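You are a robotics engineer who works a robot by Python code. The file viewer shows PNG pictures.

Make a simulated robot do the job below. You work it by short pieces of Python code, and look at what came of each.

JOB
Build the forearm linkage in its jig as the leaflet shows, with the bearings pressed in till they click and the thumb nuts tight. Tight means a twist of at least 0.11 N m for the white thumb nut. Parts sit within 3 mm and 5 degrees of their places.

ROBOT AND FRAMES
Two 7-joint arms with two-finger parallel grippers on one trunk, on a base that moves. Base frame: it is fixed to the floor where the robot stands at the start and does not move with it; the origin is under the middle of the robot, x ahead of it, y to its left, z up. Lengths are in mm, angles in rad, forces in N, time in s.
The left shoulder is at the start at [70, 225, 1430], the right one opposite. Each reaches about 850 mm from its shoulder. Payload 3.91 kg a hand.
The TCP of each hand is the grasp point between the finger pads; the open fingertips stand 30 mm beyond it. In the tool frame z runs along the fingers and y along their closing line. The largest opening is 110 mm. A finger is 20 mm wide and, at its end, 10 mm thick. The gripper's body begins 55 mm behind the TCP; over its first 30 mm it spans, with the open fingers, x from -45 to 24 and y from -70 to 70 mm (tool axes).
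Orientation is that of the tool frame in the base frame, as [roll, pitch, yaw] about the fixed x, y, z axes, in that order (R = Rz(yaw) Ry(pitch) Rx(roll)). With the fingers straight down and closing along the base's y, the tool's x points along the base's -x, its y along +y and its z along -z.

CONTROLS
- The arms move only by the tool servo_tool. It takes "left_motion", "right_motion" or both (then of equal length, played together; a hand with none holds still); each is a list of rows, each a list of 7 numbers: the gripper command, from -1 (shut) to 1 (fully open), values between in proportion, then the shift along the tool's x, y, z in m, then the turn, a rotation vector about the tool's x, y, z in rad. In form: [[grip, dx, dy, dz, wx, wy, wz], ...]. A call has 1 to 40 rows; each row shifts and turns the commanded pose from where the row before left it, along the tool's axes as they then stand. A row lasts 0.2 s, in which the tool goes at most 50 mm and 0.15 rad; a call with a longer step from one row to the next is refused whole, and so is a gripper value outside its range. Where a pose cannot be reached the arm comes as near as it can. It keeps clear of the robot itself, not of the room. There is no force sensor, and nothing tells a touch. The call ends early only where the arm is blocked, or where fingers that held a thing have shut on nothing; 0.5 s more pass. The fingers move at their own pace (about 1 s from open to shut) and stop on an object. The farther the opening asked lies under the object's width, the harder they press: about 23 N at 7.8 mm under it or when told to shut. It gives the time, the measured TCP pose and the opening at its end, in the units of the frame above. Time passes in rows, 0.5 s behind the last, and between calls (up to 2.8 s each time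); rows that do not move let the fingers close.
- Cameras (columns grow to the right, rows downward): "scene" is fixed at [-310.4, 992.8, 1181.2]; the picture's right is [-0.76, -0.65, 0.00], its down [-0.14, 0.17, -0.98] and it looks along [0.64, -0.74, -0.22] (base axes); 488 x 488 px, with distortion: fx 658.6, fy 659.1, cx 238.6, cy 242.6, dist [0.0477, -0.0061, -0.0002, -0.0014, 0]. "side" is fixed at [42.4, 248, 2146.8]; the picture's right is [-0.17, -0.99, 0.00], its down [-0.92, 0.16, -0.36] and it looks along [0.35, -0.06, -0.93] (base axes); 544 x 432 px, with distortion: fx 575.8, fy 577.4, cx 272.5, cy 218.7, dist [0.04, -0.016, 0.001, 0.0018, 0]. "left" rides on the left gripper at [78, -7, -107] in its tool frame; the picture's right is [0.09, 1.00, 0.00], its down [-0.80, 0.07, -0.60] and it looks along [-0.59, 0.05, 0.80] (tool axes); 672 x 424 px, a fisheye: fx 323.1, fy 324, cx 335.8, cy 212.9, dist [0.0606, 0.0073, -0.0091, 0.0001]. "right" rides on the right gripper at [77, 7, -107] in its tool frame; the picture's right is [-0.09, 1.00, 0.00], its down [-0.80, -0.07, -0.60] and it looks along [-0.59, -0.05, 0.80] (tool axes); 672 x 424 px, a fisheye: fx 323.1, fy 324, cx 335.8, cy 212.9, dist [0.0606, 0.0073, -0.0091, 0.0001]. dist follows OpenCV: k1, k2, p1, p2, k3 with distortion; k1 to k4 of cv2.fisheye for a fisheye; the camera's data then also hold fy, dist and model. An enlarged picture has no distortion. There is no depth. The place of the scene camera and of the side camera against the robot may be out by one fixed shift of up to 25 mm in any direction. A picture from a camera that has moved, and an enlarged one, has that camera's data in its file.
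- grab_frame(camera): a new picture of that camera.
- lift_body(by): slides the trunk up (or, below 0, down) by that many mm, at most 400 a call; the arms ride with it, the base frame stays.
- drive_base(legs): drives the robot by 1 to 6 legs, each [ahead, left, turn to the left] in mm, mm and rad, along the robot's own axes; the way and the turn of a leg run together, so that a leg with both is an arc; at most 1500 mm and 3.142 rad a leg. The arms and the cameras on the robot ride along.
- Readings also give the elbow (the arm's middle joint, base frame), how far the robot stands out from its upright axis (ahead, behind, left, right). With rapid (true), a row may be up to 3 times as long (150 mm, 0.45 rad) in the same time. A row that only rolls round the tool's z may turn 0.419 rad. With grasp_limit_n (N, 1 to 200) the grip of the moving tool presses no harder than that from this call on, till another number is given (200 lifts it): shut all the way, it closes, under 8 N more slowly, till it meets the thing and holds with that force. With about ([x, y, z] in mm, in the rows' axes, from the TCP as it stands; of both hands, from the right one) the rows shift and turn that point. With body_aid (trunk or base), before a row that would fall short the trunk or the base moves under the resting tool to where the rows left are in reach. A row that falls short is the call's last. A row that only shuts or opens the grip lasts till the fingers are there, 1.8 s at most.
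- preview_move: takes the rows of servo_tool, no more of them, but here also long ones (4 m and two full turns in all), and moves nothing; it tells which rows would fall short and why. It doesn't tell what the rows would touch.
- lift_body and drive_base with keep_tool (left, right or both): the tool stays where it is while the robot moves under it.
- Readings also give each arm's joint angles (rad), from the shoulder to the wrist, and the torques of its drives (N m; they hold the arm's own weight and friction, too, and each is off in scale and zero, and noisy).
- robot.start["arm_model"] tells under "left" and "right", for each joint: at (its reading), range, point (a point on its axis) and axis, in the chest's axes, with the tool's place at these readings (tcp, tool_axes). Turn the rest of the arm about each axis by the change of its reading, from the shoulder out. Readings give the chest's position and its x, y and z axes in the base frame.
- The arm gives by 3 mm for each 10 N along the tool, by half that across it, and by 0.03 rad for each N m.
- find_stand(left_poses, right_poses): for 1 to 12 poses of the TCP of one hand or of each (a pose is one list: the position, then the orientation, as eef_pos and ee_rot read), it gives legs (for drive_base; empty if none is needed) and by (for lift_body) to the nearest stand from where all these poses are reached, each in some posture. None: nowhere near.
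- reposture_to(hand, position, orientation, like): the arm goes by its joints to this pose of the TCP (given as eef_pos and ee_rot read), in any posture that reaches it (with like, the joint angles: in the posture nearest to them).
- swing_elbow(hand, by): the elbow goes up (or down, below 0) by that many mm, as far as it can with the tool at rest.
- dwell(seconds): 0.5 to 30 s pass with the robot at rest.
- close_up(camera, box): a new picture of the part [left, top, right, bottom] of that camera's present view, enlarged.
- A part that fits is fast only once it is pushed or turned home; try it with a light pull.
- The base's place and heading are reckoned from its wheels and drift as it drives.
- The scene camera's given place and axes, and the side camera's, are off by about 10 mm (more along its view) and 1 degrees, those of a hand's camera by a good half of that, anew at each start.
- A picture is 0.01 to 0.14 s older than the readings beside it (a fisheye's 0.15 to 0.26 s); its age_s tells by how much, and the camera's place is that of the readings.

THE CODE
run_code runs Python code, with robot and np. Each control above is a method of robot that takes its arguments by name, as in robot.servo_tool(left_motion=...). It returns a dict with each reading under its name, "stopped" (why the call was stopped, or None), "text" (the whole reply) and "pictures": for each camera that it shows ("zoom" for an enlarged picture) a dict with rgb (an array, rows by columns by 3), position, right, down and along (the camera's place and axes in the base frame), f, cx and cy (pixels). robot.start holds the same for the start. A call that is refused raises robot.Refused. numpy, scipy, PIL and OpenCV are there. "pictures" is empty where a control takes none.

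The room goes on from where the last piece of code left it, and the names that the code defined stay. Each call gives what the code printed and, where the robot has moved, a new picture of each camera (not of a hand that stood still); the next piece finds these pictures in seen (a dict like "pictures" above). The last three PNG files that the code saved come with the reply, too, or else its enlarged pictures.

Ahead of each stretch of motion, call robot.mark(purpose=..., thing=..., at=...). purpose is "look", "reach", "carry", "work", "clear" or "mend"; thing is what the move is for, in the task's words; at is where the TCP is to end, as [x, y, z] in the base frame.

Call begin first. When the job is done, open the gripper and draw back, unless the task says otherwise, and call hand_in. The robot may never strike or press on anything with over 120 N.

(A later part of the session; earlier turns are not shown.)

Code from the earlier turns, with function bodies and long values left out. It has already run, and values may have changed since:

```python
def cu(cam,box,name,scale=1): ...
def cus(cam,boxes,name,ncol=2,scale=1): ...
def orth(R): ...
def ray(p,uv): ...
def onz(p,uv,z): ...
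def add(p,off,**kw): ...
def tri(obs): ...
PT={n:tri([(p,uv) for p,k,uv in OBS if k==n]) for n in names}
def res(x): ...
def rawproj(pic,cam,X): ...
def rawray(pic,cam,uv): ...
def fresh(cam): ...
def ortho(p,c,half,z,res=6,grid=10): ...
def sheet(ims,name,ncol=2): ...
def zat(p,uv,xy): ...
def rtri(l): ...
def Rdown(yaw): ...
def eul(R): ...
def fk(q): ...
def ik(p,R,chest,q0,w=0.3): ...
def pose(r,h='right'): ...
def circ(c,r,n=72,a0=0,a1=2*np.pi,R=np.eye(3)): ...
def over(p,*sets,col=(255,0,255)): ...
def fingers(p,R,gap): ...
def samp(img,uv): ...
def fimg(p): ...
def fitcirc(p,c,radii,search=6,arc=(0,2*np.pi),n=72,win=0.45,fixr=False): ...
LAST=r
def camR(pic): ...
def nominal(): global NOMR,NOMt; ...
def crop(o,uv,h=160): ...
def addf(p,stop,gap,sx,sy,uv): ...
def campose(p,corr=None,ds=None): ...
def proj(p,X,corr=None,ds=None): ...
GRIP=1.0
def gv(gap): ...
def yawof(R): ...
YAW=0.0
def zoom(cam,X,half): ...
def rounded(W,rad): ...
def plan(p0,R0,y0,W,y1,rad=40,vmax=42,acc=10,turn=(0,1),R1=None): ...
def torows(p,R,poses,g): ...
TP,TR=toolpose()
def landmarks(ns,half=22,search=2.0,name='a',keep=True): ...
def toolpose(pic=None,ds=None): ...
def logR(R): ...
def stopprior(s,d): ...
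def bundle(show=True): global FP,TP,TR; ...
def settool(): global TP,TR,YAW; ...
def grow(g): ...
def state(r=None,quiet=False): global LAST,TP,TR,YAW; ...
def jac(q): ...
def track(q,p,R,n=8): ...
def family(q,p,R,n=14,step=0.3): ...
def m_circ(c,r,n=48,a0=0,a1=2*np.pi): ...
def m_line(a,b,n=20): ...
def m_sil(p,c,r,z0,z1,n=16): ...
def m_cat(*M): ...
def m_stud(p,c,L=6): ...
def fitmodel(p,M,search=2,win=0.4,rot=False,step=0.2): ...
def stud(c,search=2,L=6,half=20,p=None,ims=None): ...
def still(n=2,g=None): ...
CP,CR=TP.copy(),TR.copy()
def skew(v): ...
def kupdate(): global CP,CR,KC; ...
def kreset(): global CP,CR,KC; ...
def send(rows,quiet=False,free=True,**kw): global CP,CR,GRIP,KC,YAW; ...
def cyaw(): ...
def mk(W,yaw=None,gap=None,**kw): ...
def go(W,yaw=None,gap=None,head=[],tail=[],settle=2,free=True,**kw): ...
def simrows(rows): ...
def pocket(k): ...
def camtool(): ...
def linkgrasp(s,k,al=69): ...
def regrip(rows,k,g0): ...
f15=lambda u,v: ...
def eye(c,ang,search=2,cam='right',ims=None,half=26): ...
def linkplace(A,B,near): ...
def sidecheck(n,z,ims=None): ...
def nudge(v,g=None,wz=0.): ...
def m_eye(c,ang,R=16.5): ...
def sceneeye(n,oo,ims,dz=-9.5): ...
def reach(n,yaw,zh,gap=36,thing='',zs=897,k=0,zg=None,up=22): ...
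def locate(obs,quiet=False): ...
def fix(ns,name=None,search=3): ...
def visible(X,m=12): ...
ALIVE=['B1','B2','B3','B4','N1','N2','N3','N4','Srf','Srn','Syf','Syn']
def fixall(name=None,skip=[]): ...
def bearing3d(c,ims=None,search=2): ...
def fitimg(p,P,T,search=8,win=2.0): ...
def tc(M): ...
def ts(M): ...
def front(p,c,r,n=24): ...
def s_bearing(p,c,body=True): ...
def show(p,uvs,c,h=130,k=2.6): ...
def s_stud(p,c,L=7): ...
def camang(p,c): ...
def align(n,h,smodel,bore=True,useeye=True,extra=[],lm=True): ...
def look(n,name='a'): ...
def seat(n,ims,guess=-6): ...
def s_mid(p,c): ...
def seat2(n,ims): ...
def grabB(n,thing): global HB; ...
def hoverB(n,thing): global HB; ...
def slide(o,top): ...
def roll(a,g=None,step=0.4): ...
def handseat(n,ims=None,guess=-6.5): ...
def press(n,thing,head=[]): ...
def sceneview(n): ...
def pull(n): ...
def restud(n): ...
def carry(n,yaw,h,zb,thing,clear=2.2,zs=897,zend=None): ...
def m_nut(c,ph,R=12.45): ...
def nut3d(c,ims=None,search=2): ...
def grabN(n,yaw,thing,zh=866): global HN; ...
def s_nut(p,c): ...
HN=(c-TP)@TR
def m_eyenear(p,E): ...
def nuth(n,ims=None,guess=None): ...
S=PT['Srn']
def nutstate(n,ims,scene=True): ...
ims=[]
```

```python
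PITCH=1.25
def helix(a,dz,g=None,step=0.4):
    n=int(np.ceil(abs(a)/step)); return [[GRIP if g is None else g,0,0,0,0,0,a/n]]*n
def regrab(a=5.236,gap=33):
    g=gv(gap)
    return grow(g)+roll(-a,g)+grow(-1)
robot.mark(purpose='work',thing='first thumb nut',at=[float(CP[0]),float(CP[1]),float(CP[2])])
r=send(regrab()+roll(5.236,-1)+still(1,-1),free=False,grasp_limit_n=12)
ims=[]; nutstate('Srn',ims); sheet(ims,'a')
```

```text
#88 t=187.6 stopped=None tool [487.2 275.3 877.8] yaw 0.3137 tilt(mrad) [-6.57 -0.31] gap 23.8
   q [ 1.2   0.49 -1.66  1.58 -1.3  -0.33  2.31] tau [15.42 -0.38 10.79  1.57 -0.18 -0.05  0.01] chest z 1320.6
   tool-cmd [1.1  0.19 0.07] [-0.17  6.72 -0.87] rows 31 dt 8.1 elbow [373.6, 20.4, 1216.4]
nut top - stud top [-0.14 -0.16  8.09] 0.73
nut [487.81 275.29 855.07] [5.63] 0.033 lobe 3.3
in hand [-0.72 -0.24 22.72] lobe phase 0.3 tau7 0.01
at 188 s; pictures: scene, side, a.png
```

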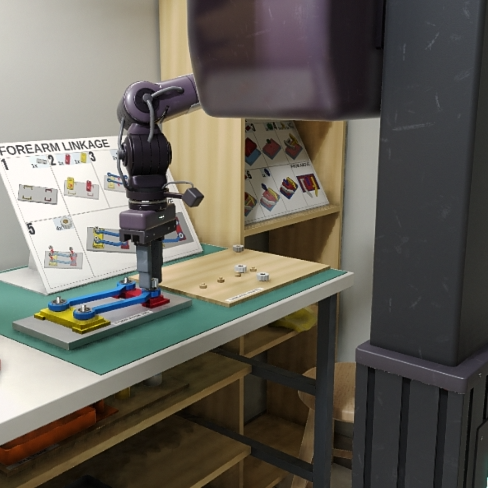

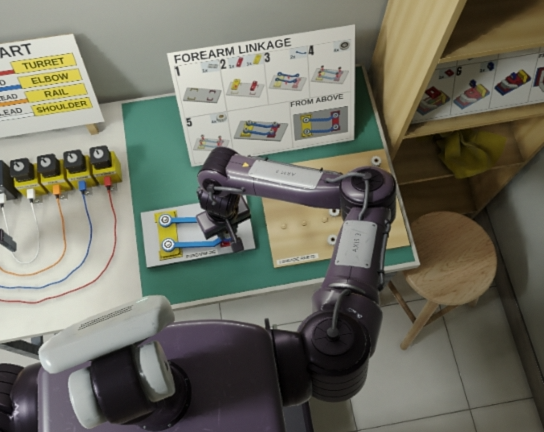

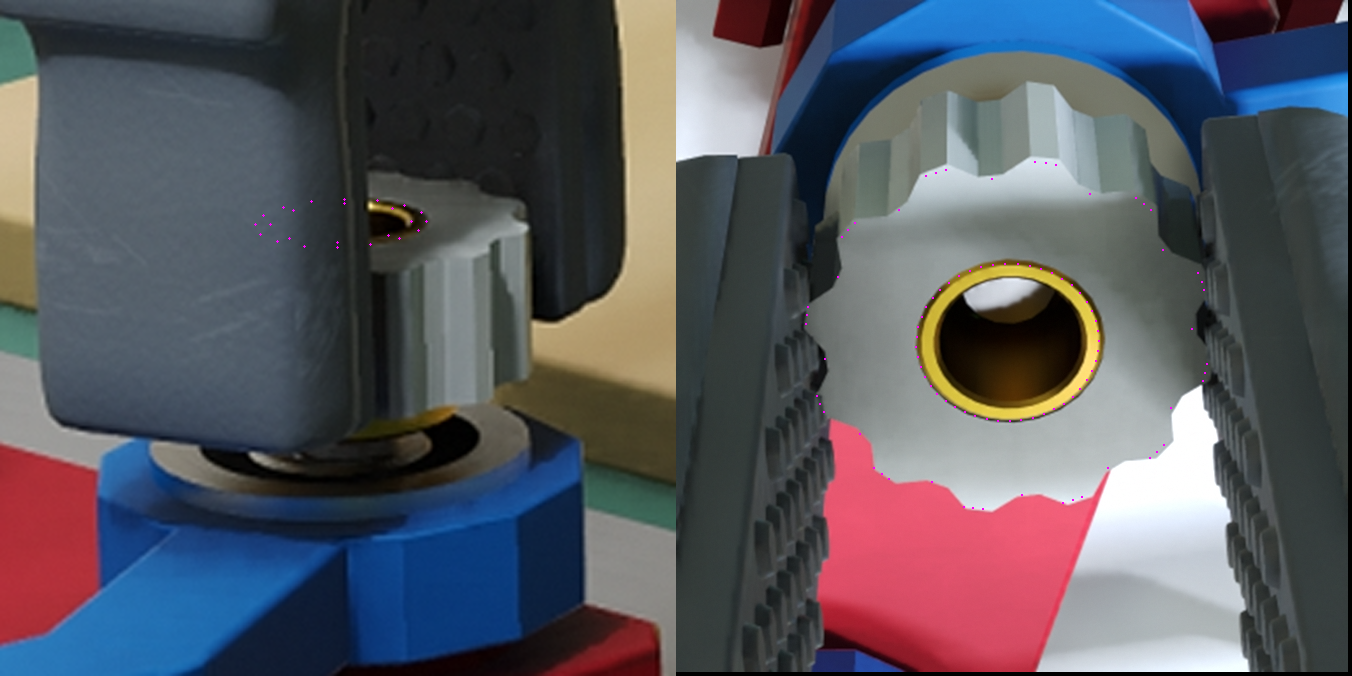

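```python
r=send(regrab(),free=False,grasp_limit_n=12)
ims=[]; nutstate('Srn',ims); sheet(ims,'a')
```

```text
#89 t=192.3 stopped=None tool [486.01 275.6  878.75] yaw 5.5534 tilt(mrad) [ 3.84 -3.45] gap 23.9
   q [ 1.59  0.34 -2.22  1.66 -0.93 -0.04 -2.68] tau [14.96 -0.92  8.87 -0.65  0.02  0.02  0.07] chest z 1322.5
   tool-cmd [-0.09  0.49  1.02] [-3.31 -3.69  2.78] rows 16 dt 4.7 elbow [408.9, 59.6, 1316.2]
nut top - stud top [0.02 0.02 7.64] 0.65
nut [486.74 274.89 856.03] [5.72] 0.015 lobe 3.8
in hand [-0.89 -0.05 22.73] lobe phase 0.7 tau7 0.07
at 192 s; pictures: scene, right, side, a.png
```

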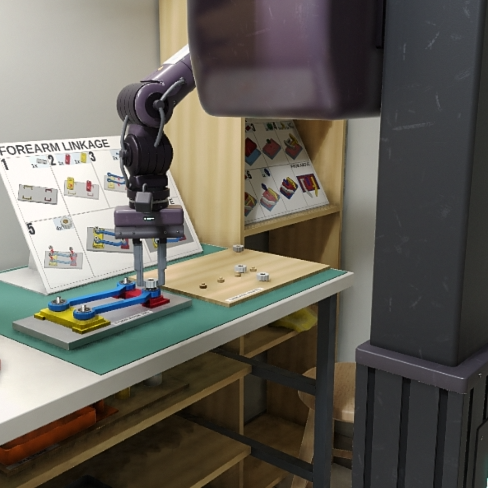

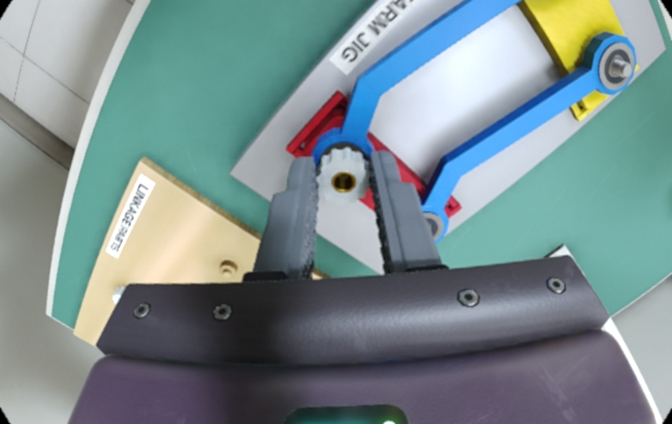

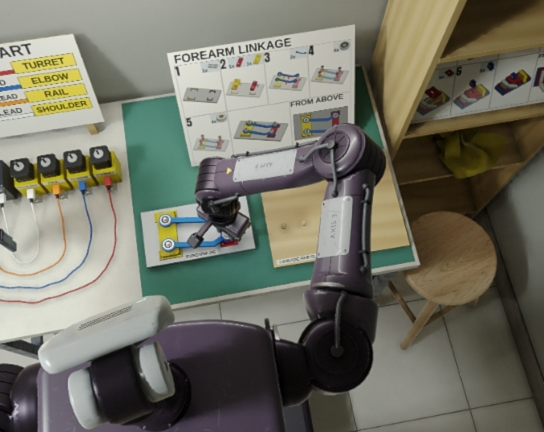

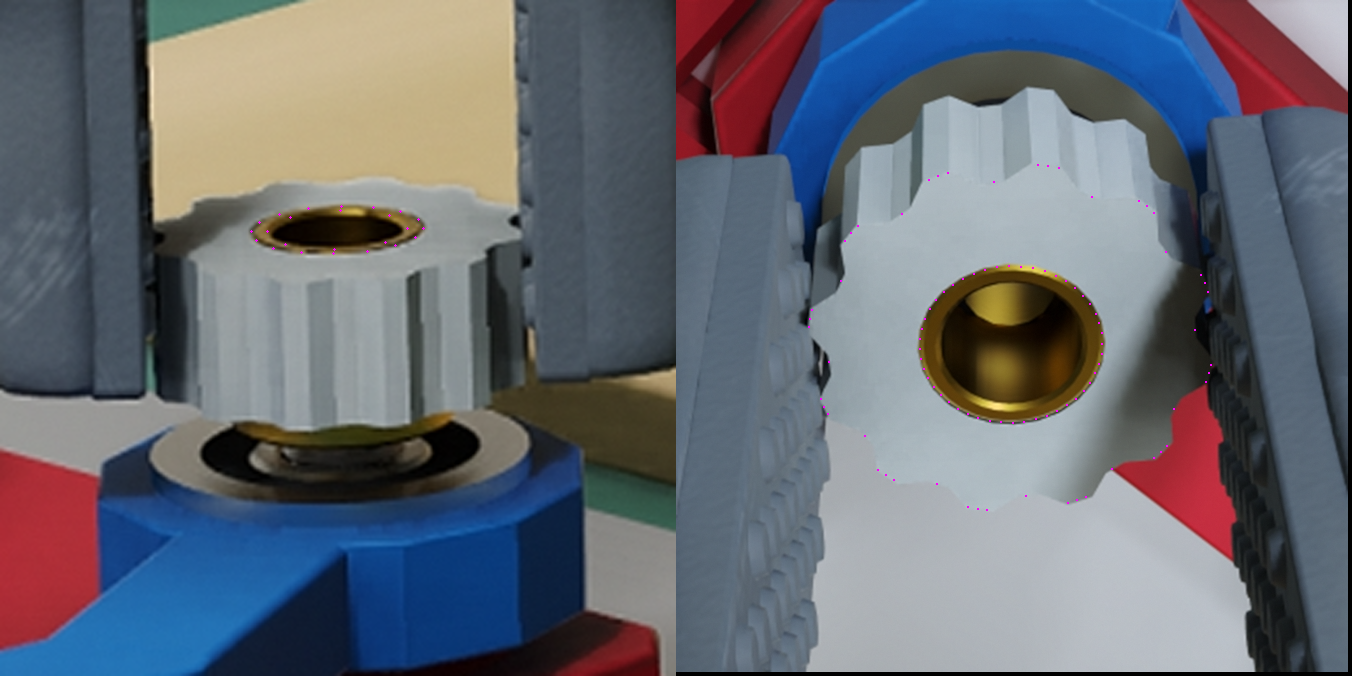

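```python
def helix(a,dz,g=-1,step=0.4):
    # rows that only roll may turn 0.419; the small descent goes in the first row of its own
    return roll(a,g)
r=send(roll(5.236,-1),free=False,grasp_limit_n=12)
ims=[]; nutstate('Srn',ims,scene=False)
if abs(LAST['right_joint torques'][6])<0.18:
    r=send(regrab(),free=False,grasp_limit_n=12)
    nutstate('Srn',ims)
sheet(ims,'a')
```

```text
#90 t=195.6 stopped=None tool [485.44 275.35 877.39] yaw 0.3107 tilt(mrad) [-0.74  1.93] gap 23.8
   q [ 1.22  0.49 -1.7   1.59 -1.27 -0.31  2.33] tau [15.56 -0.03 11.09  1.52  0.16 -0.25  0.05] chest z 1322.1
   tool-cmd [-0.66  0.24 -0.34] [ 2.07  0.89 -3.88] rows 14 dt 3.3 elbow [379.2, 19.0, 1224.2]
nut [486.35 275.48 854.66] [5.59] 0.026 lobe 5.7
in hand [-0.91 -0.21 22.72] lobe phase 2.9 tau7 0.05
#91 t=200.1 stopped=None tool [485.4  274.86 877.61] yaw 5.5512 tilt(mrad) [-2.67  2.44] gap 23.8
   q [ 1.64  0.32 -2.28  1.67 -0.87 -0.   -2.65] tau [15.44 -0.75  8.97 -1.11 -0.24  0.08  0.08] chest z 1319.5
   tool-cmd [-0.7  -0.26 -0.12] [2.59 2.81 0.59] rows 16 dt 4.5 elbow [410.3, 64.3, 1328.8]
nut top - stud top [-0.31 -0.35  6.66] 0.69
nut [485.65 274.58 854.88] [5.7] 0.014 lobe 4.7
in hand [-0.45 -0.04 22.72] lobe phase 1.6 tau7 0.08
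at 200 s; pictures: scene, side, a.png
```

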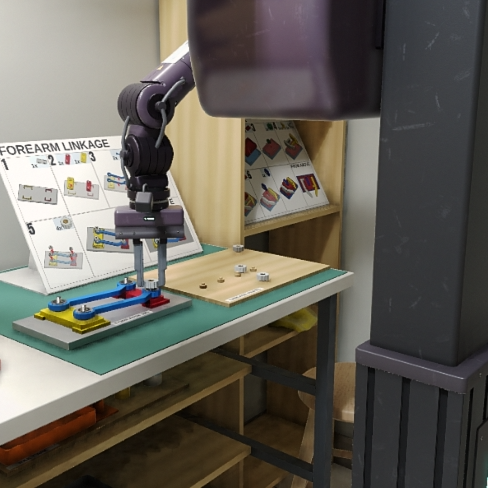

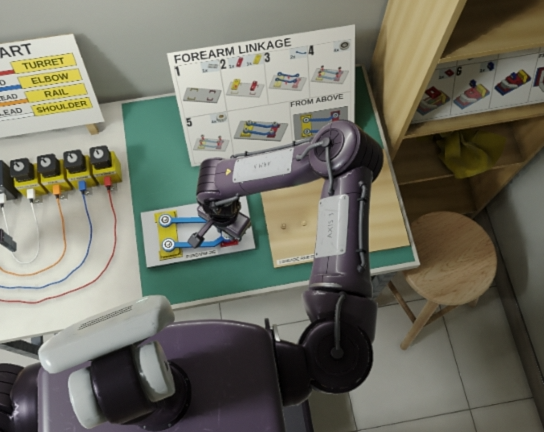

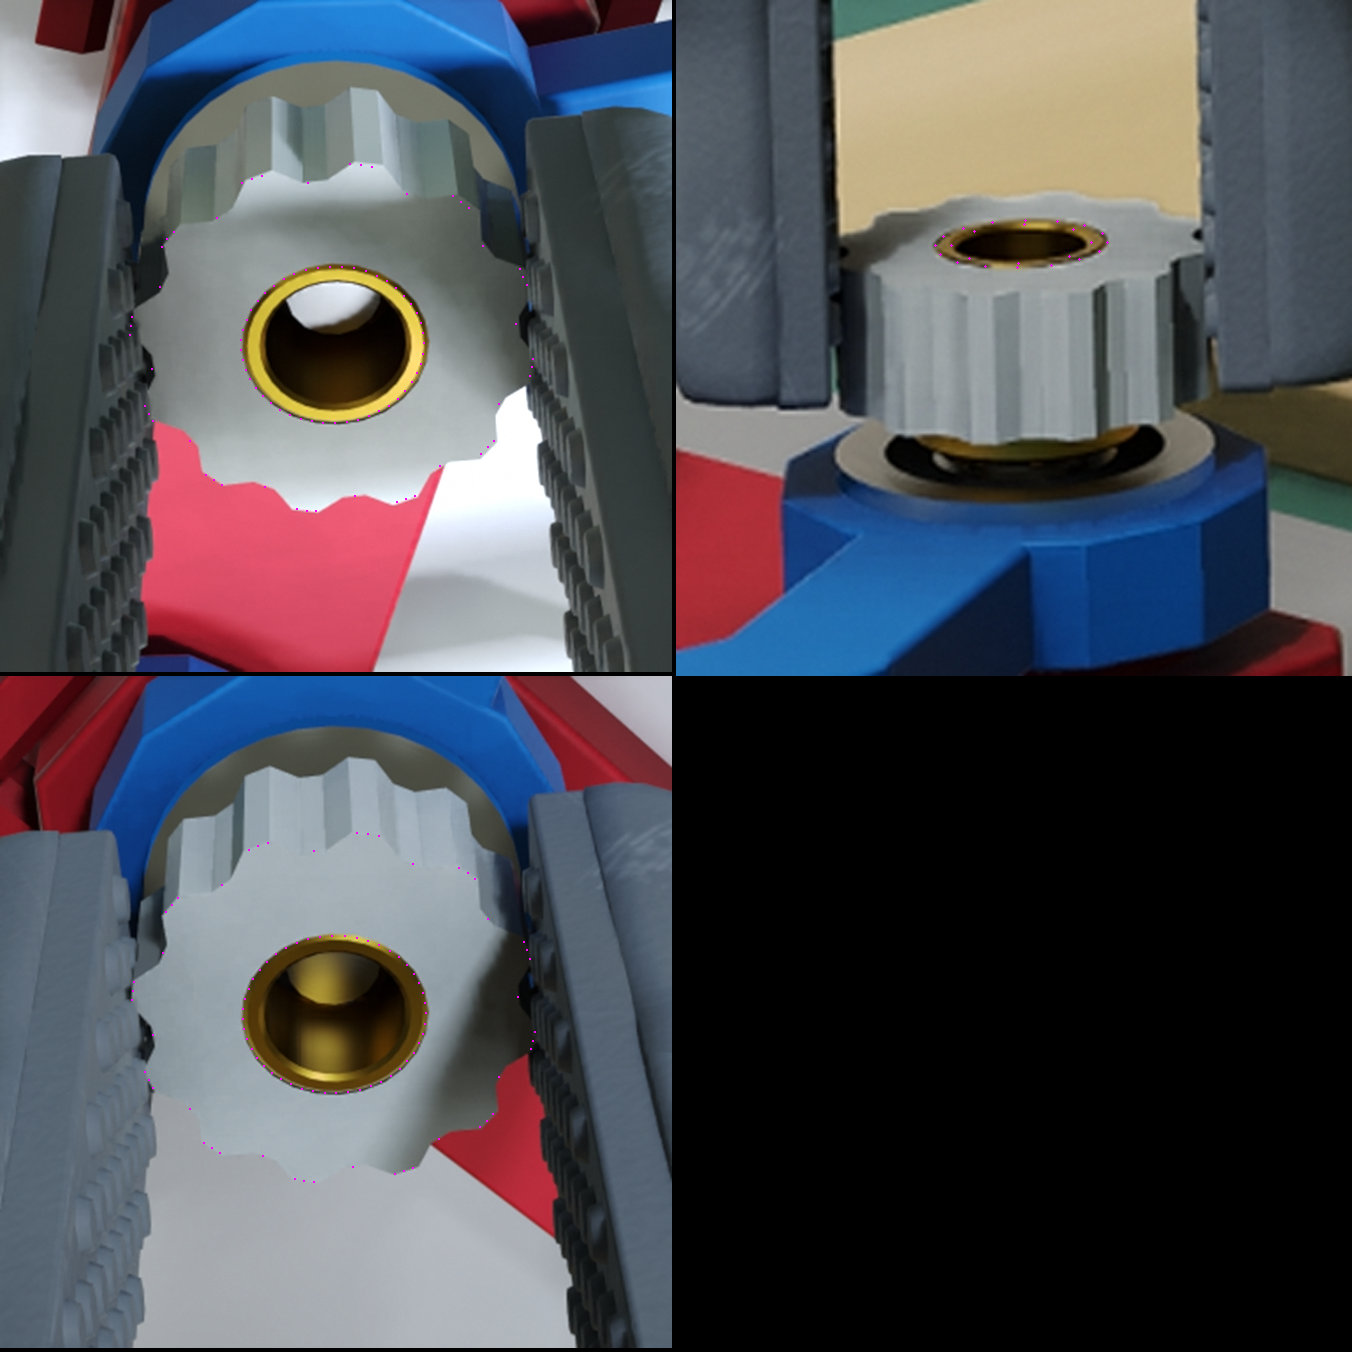

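```python
r=send(roll(np.pi,-1),free=False,grasp_limit_n=12)
ims=[]; nutstate('Srn',ims); 
sheet(ims,'a')
print([robot.grab_frame(camera='scene')['right_joint torques'][6] for i in range(6)])
```

```text
#92 t=202.1 stopped=None tool [485.71 275.43 877.67] yaw 2.4140 tilt(mrad) [-1.28  1.32] gap 23.9
   q [ 1.24  0.49 -1.72  1.59 -1.26 -0.3   0.24] tau [15.18 -1.23 10.44  1.18 -0.04  0.09  0.12] chest z 1319.1
   tool-cmd [-0.39  0.32 -0.06] [1.47 1.43 4.97] rows 8 dt 2.0 elbow [381.2, 21.8, 1227.6]
nut top - stud top [0.07 0.07 6.67] 0.55
nut [485.15 275.75 854.95] [5.59] 0.041 lobe 7.2
in hand [-0.59  0.13 22.72] lobe phase 3.9 tau7 0.12
Traceback (most recent call last):
  File "code80", line 4, in <module>
    print([robot.grab_frame(camera='scene')['right_joint torques'][6] for i in range(6)])
           ~~~~~~~~~~~~~~~~~~~~~~~~~~~~~~~~^^^^^^^^^^^^^^^^^^^^^^^
KeyError: 'right_joint torques'
at 202 s; pictures: scene, right, side, a.png
```

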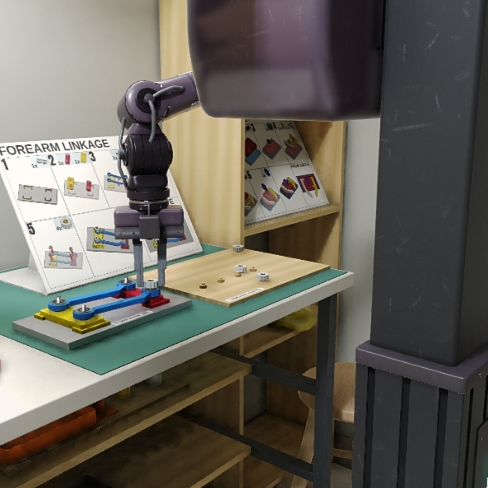

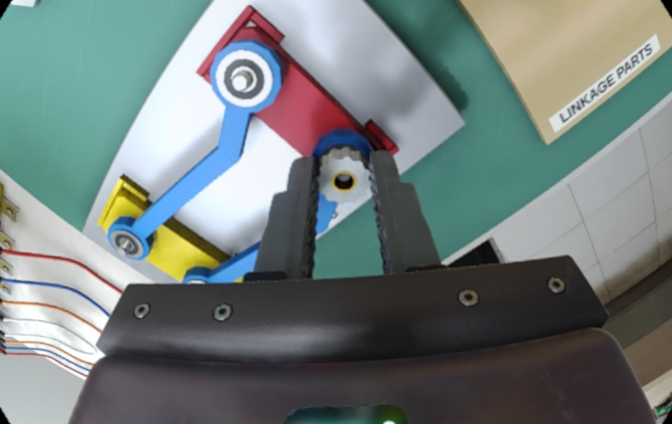

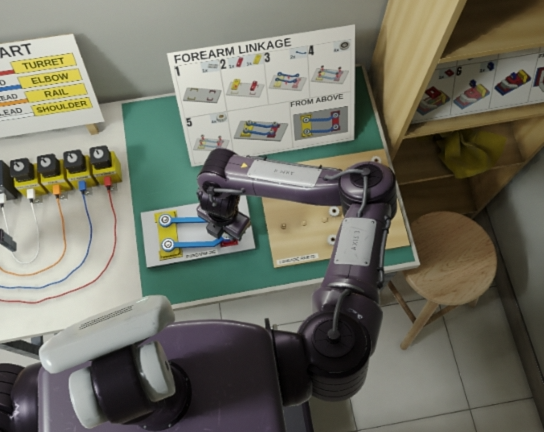

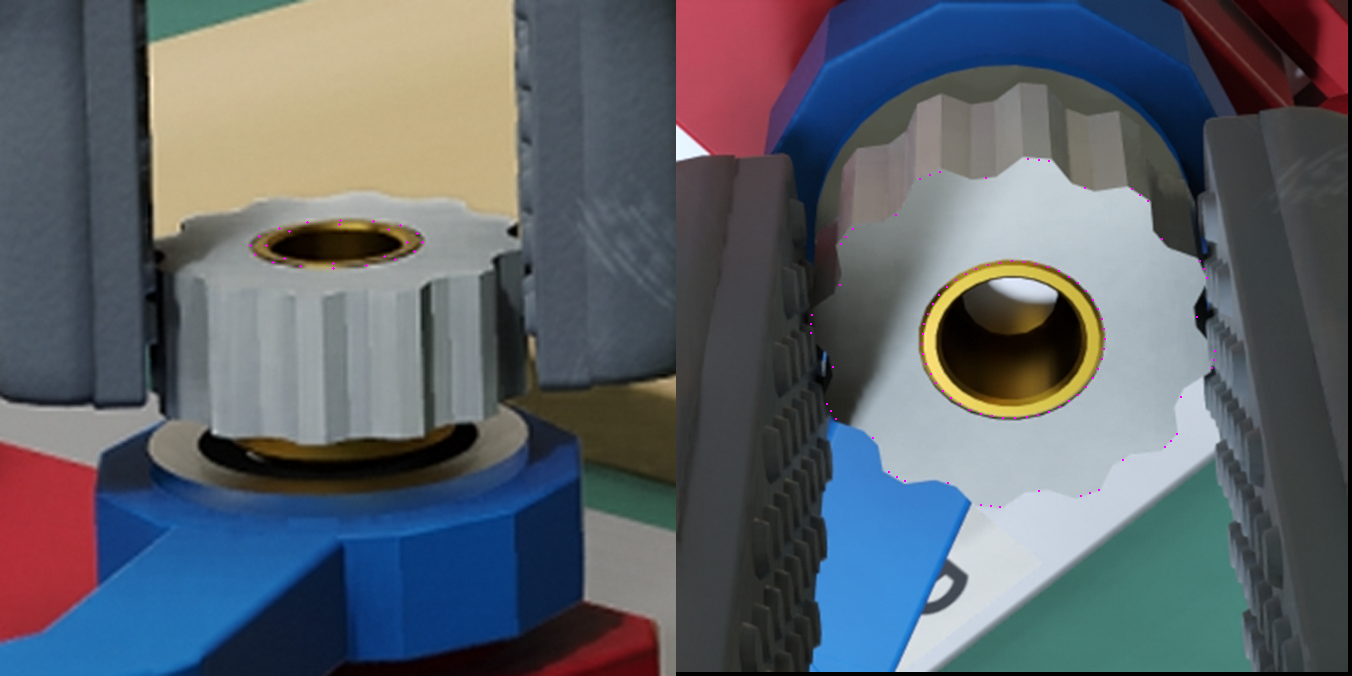

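```python
r=send(nudge([0,0,-1.6],-1,0.14)+roll(2.094-0.14,-1),free=False,grasp_limit_n=12)
ims=[]; nutstate('Srn',ims); 
sheet(ims,'a')
```

```text
#93 t=203.8 stopped=None tool [486.9  275.76 875.95] yaw 0.3128 tilt(mrad) [2.55 0.6 ] gap 23.9
   q [ 1.19  0.49 -1.66  1.59 -1.29 -0.34  2.32] tau [14.21 -0.19 10.03  1.93 -0.07  0.01  0.09] chest z 1320.3
   tool-cmd [ 0.8   0.65 -0.18] [ 0.74 -2.41 -2.16] rows 6 dt 1.7 elbow [376.0, 19.8, 1213.6]
nut top - stud top [0.25 0.27 5.91] 0.78
nut [486.85 275.57 853.23] [5.58] 0.054 lobe 2.0
in hand [ 0.16 -0.17 22.72] lobe phase -0.9 tau7 0.09
at 204 s; pictures: scene, right, side, a.png
```

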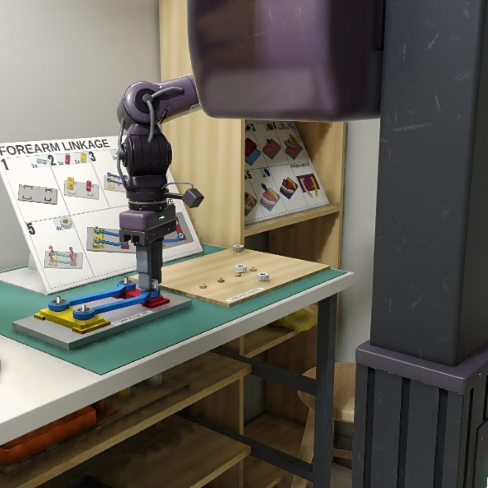

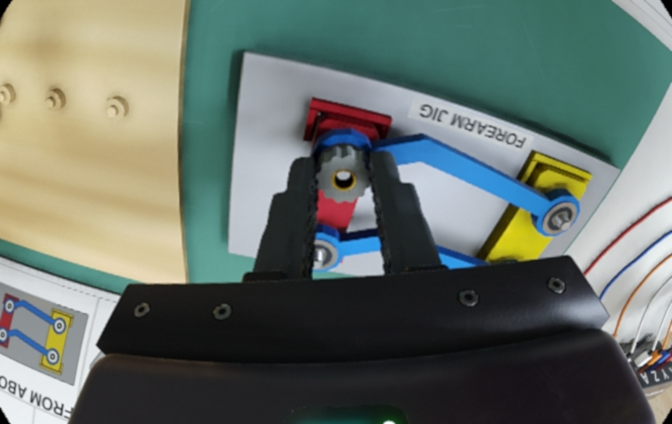

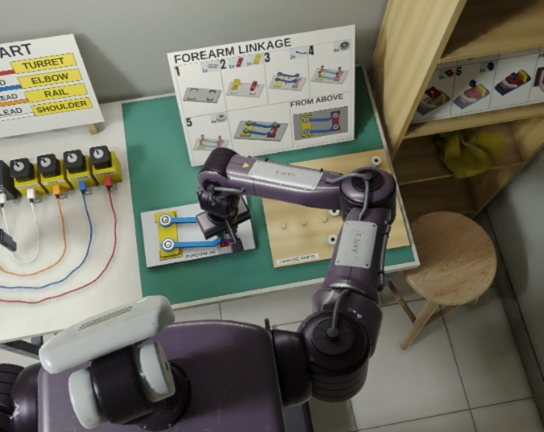

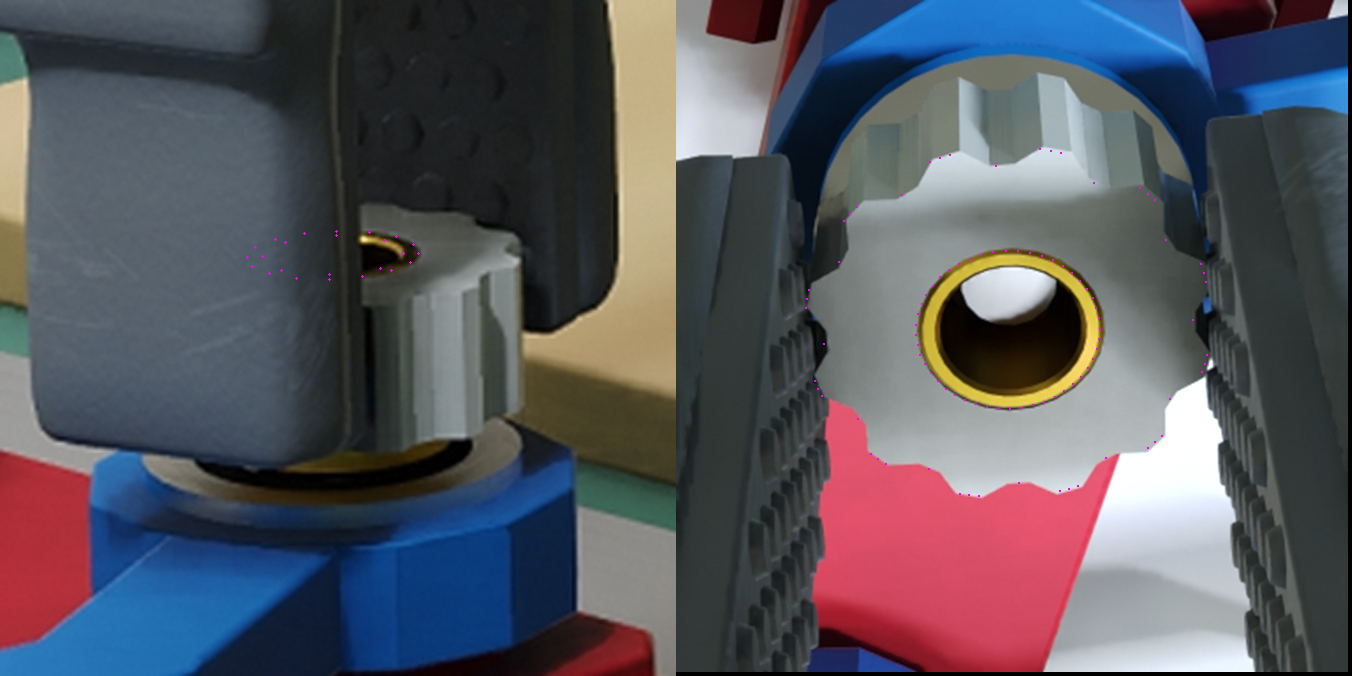

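```python
side0=robot.grab_frame(camera='side')['pictures']['side']['rgb'].copy()
r=send(roll(0.21,-1),free=False,grasp_limit_n=12)
ims=[]; nutstate('Srn',ims); 
sheet(ims,'a')
```

```text
#94 t=204.5 stopped=None tool [486.71 275.62 876.24] yaw 0.1066 tilt(mrad) [-0.24 -3.26] gap 24.2
   q [ 1.17  0.49 -1.62  1.57 -1.32 -0.36  2.52] tau [14.28 -1.04 10.11  1.26 -0.01 -0.02  0.17] chest z 1320.2
   tool-cmd [0.61 0.51 0.11] [-3.12  0.39  1.62] rows 1 dt 0.7 elbow [374.3, 19.8, 1211.4]
nut top - stud top [0.19 0.21 5.85] 0.84
nut [486.59 275.45 853.52] [5.69] 0.016 lobe 1.9
in hand [ 0.12 -0.08 22.72] lobe phase 10.8 tau7 0.17
at 204 s; pictures: scene, right, side, a.png
```

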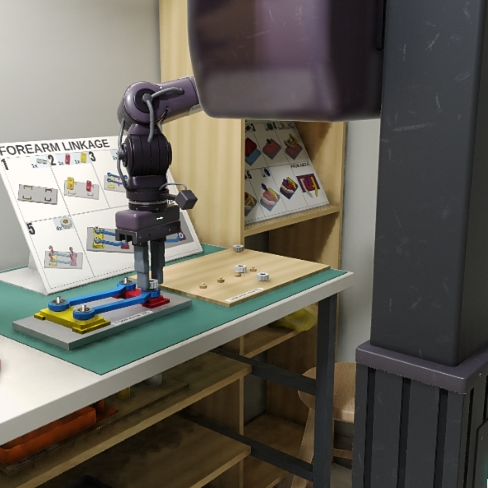

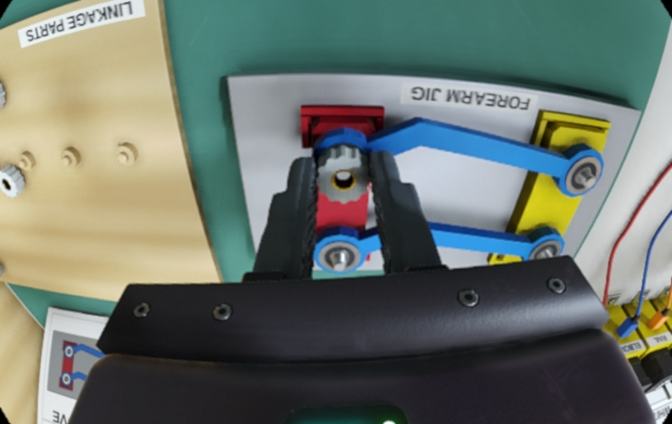

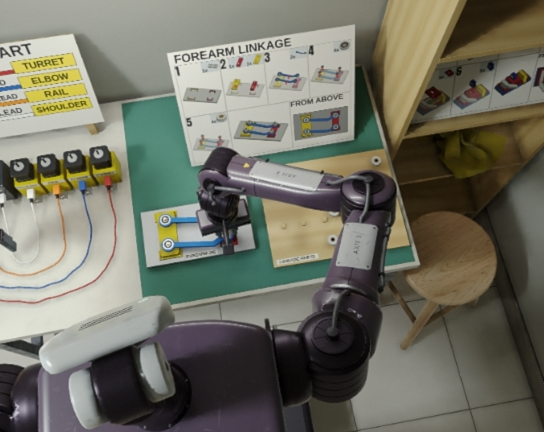

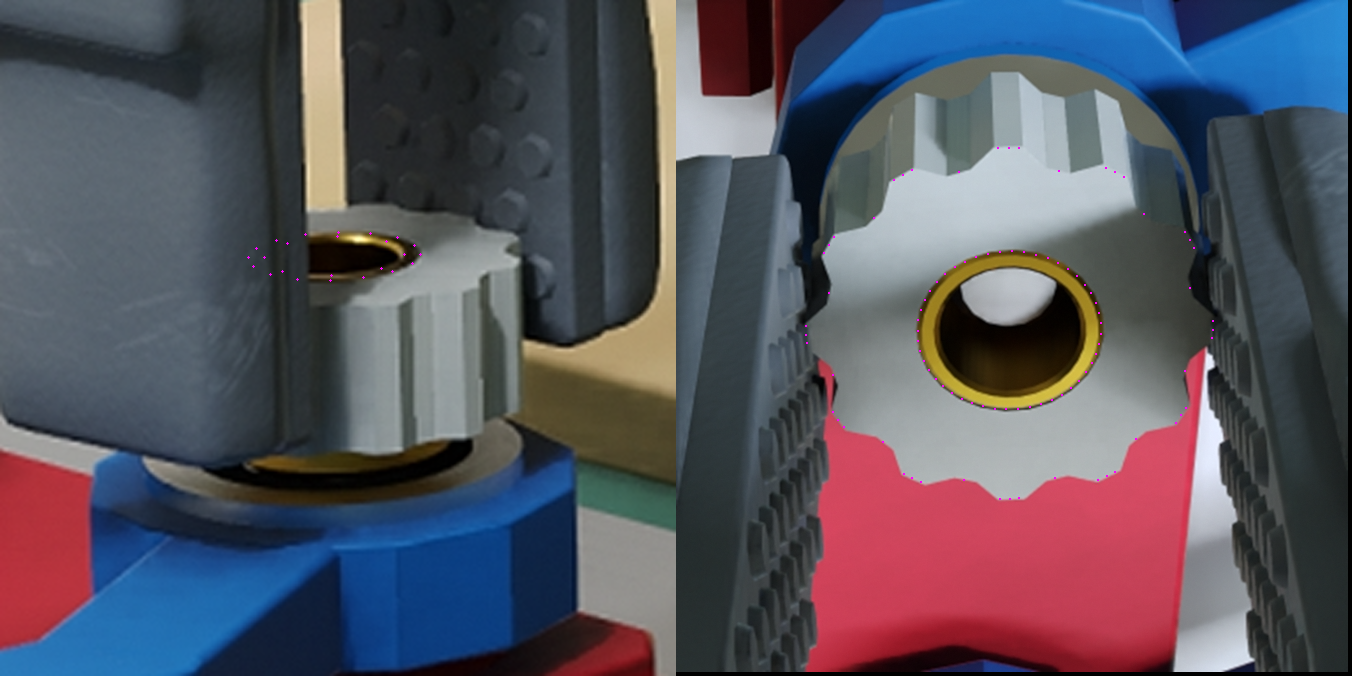

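```python
print([l for l in LAST['text'].split('\n') if 'allow' in l])
r=send(still(3,-1)+roll(0.36,-1,step=0.19),free=False,grasp_limit_n=200)
ims=[]; nutstate('Srn',ims); 
sheet(ims,'a')
print([l for l in LAST['text'].split('\n') if 'allow' in l])
```

```text
["right joints allow a turn about the tool's z of: [0.524, -5.934]"]
#95 t=206.0 stopped=None tool [486.62 275.58 876.39] yaw -0.2512 tilt(mrad) [-0.97 -1.7 ] gap 23.5
   q [ 1.14  0.49 -1.58  1.57 -1.34 -0.38  2.86] tau [14.36 -0.94 10.13  1.58  0.17  0.19  0.21] chest z 1320.3
   tool-cmd [0.52 0.47 0.25] [-1.55  1.12  3.77] rows 5 dt 1.5 elbow [372.9, 20.9, 1206.5]
nut top - stud top [0.21 0.24 5.8 ] 0.6
nut [486.52 275.36 853.66] [5.6] 0.043 lobe 1.6
in hand [ 0.03 -0.19 22.72] lobe phase 1.0 tau7 0.21
["right joints allow a turn about the tool's z of: [0.175, -6.283]"]
at 206 s; pictures: scene, right, side, a.png
```

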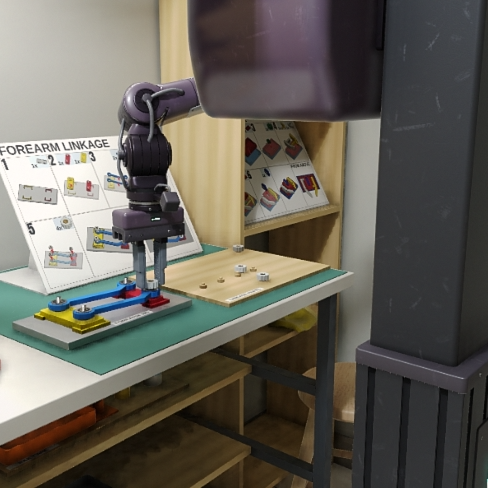

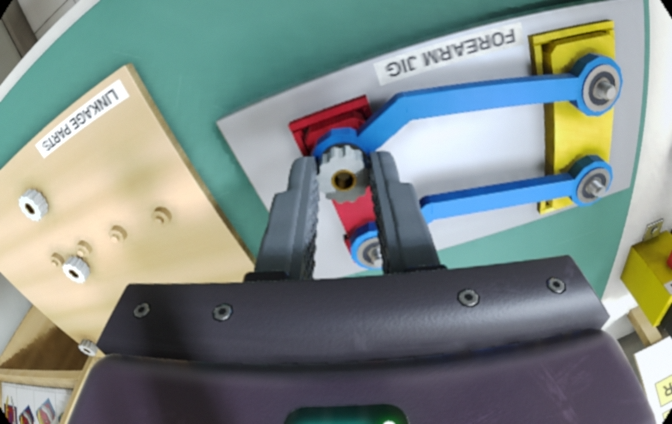

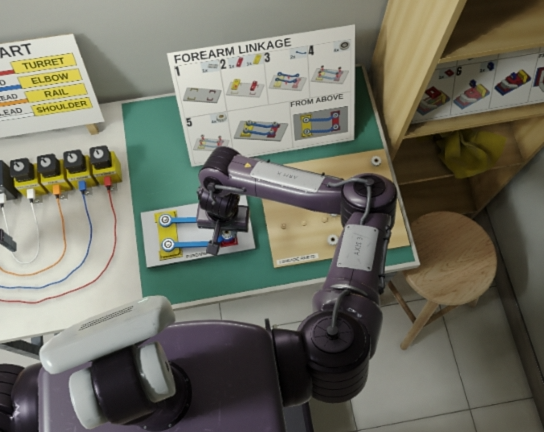

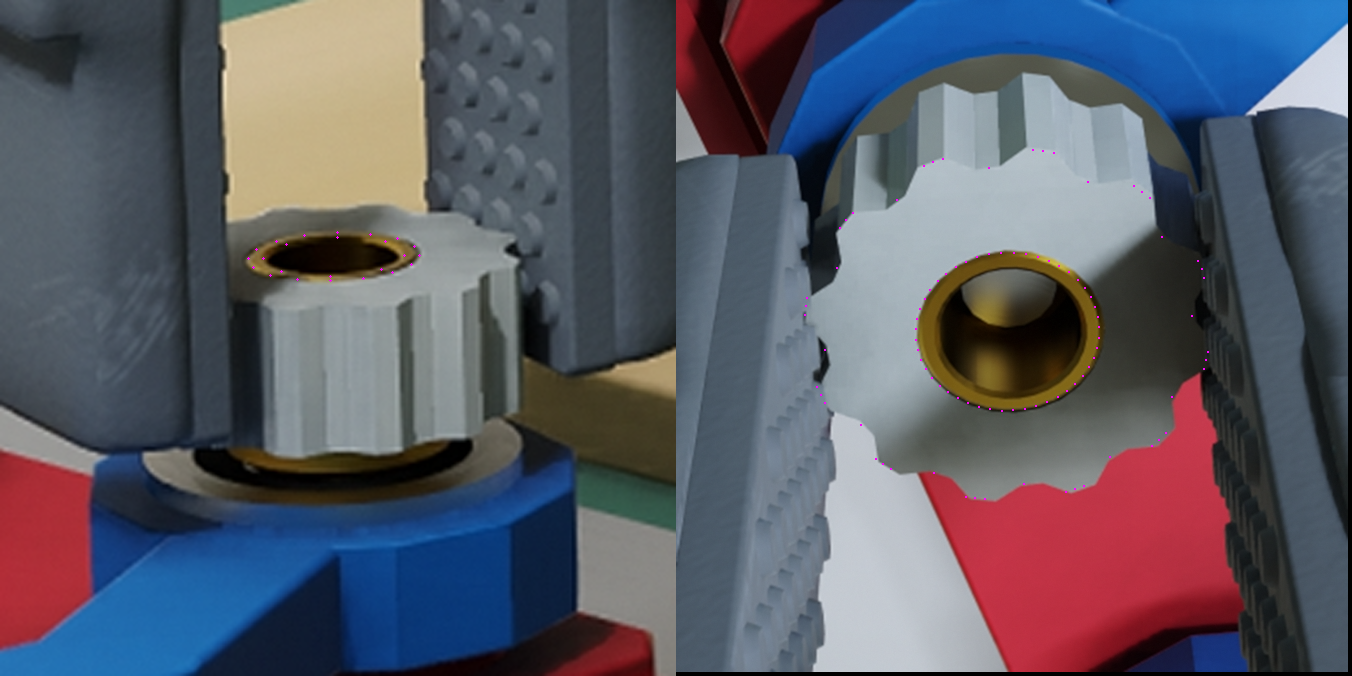

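```python
r=send(roll(0.08,-1),free=False)
ims=[]; nutstate('Srn',ims); sheet(ims,'a')
T=[r['right_joint torques'][6]]
for i in range(3):
    d=robot.dwell(seconds=0.5); T.append(d['right_joint torques'][6]); print(d['t'],d['right_ee_rot'],d['right_finger_gap'],d['right_joint torques'])
print(T,np.mean(T))
```

```text
#96 t=206.6 stopped=None tool [486.73 274.93 876.59] yaw -0.3290 tilt(mrad) [ 4.46 -2.14] gap 23.4
   q [ 1.13  0.5  -1.57  1.57 -1.35 -0.39  2.93] tau [12.83 -1.    9.5   2.65 -0.06  0.44  0.3 ] chest z 1320.2
   tool-cmd [ 0.63 -0.18  0.46] [-2.01 -4.3   6.03] rows 1 dt 0.6 elbow [366.5, 15.7, 1202.1]
nut top - stud top [0.24 0.27 5.84] 0.64
nut [486.38 274.88 853.87] [5.67] 0.042 lobe 1.4
in hand [ 0.43 -0.15 22.72] lobe phase 5.2 tau7 0.3
207.1 [-3.141, 0.005, 2.812] 23.5 [12.97, -1.08, 9.34, 2.84, -0.05, 0.59, 0.28]
207.6 [-3.141, 0.005, 2.812] 23.5 [12.89, -1.18, 9.1, 2.82, -0.07, 0.58, 0.28]
208.1 [-3.141, 0.005, 2.812] 23.5 [13.1, -0.95, 9.23, 2.92, -0.05, 0.59, 0.33]
[0.3, 0.28, 0.28, 0.33] 0.29750000000000004
at 208 s; pictures: scene, right, side, a.png
```

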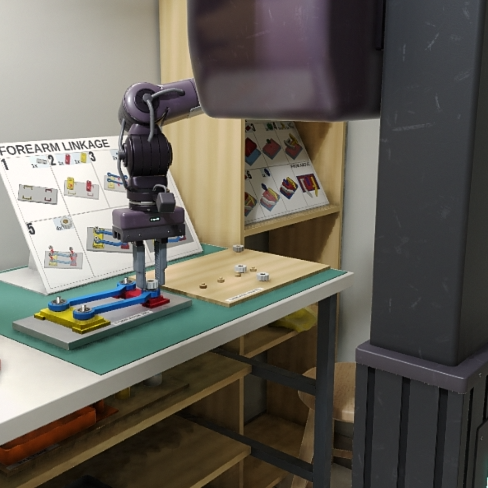

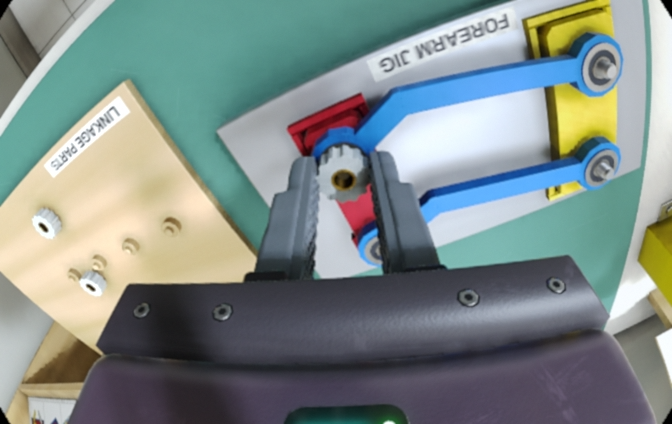

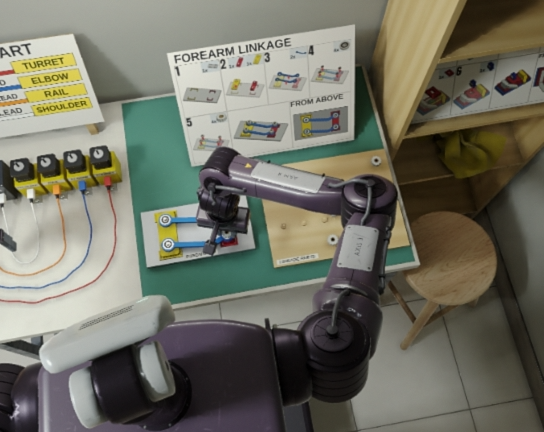

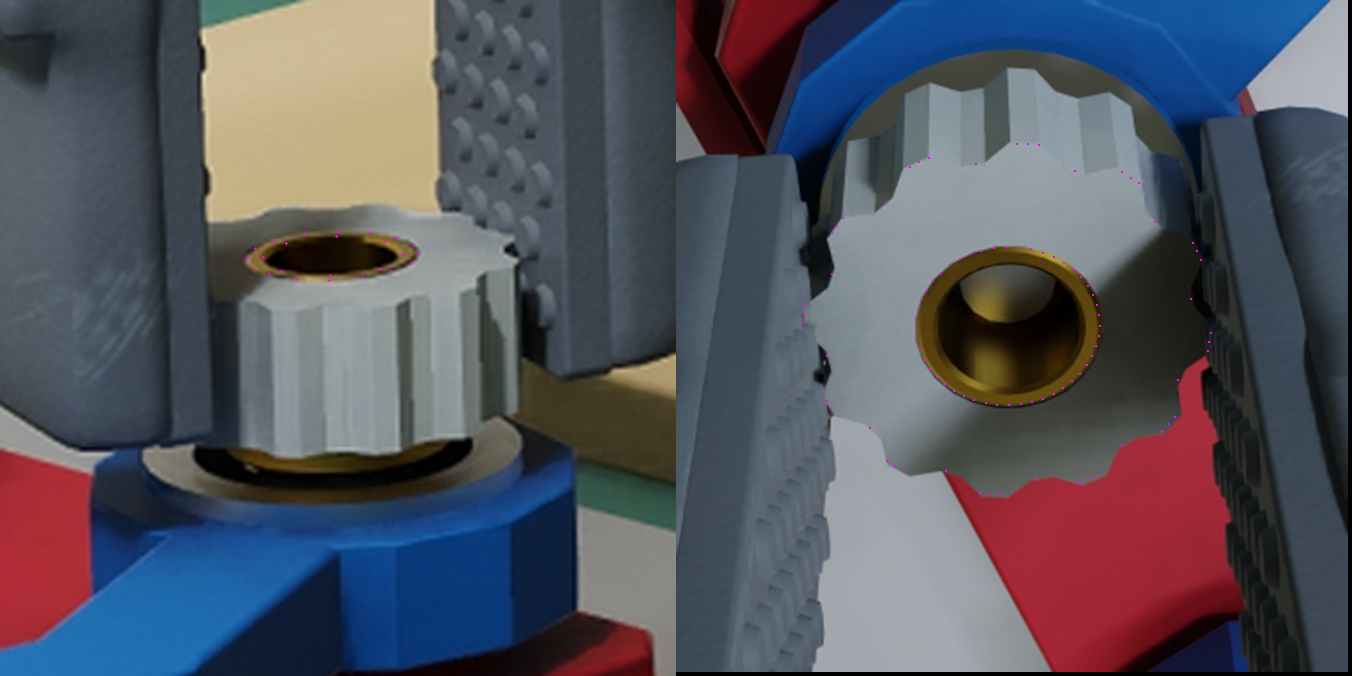

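```python
print(ALIVE,{k:PT[k] for k in ALIVE})
robot.mark(purpose='clear',thing='first thumb nut',at=[float(CP[0]),float(CP[1]),904.])
r=send(grow(gv(34)),free=False)
print('nut height',nuth('Srn',None,guess=5.8))
grabN('N4',np.radians(156),'second thumb nut')
```

```text
['N1', 'N2', 'N4'] {'N1': array([ 624.39, -116.54,  822.7 ]), 'N2': array([509.3 ,  12.88, 822.7 ]), 'N4': array([438.9 ,  30.29, 822.71])}
#97 t=209.0 stopped=None tool [485.57 275.43 875.23] yaw -0.3355 tilt(mrad) [-2.28  2.14] gap 33.4
   q [ 1.13  0.5  -1.57  1.57 -1.35 -0.39  2.93] tau [13.9  -0.01  9.95  2.6  -0.2   0.06  0.03] chest z 1320.2
   tool-cmd [-0.53  0.32 -0.9 ] [ 2.28  2.42 -0.52] rows 1 dt 2.4 elbow [366.5, 15.7, 1202.1]
nut top - stud top [0.09 0.1  5.82] 0.5
nut height 5.823517174518315
sim end [ 1.34  1.17 -1.95  1.8  -1.01 -0.21 -0.57] margin [1.59 0.89 0.62 0.65 0.07 1.62 0.03]
#98 t=215.7 stopped=None tool [438.86  30.58 867.01] yaw 2.7244 tilt(mrad) [ 2.05 -0.96] gap 33.4
   q [ 1.41  1.17 -2.03  1.81 -0.99 -0.2  -0.56] tau [10.83  0.77  8.99  1.4  -0.18  0.01 -0.01] chest z 1318.9
   tool-cmd [-0.04  0.29  1.01] [-0.97 -2.05  1.65] rows 32 dt 6.7 elbow [253.5, -125.1, 1288.4]
N2 [-0.65  0.13  0.  ] [5.68] 0.005
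N4 [-0.71  0.1   0.  ] [5.68] 0.004
res [ 0.13 -0.25 -0.24  0.13]
tool [439.5   30.49 866.87] yaw 2.7243 tilt [ 2.07 -1.  ] tool-cmd [0.61 0.07 0.36] [-0.65 -1.87  1.48]
nut [438.9   30.27 822.71] [5.68] 0.013 lobe -9.1
yaw 2.7214997783127317
#99 t=217.6 stopped=None tool [437.54  29.56 843.6 ] yaw 2.7237 tilt(mrad) [ 1.49 -0.03] gap 23.4
   q [ 1.36  1.13 -2.04  1.76 -0.93 -0.21 -0.57] tau [10.75  1.55  8.5   1.04 -0.17  0.05  0.01] chest z 1318.9
   tool-cmd [-1.05 -0.7  -0.63] [-0.03 -1.49  2.21] rows 6 dt 1.9 elbow [260.3, -117.6, 1278.3]
N2 [-0.94 -0.63  0.  ] [5.68] 0.012
res [-0.24 -0.05]
tool [438.46  30.14 843.78] yaw 2.7238 tilt [1.65 0.02] tool-cmd [-0.13 -0.12 -0.45] [ 0.02 -1.65  2.3 ]
nut [438.59  30.01 822.71] [5.71] 0.014 lobe -8.7
in hand [ 0.14  0.08 21.07]
at 218 s; pictures: scene, right, side, c.png
```

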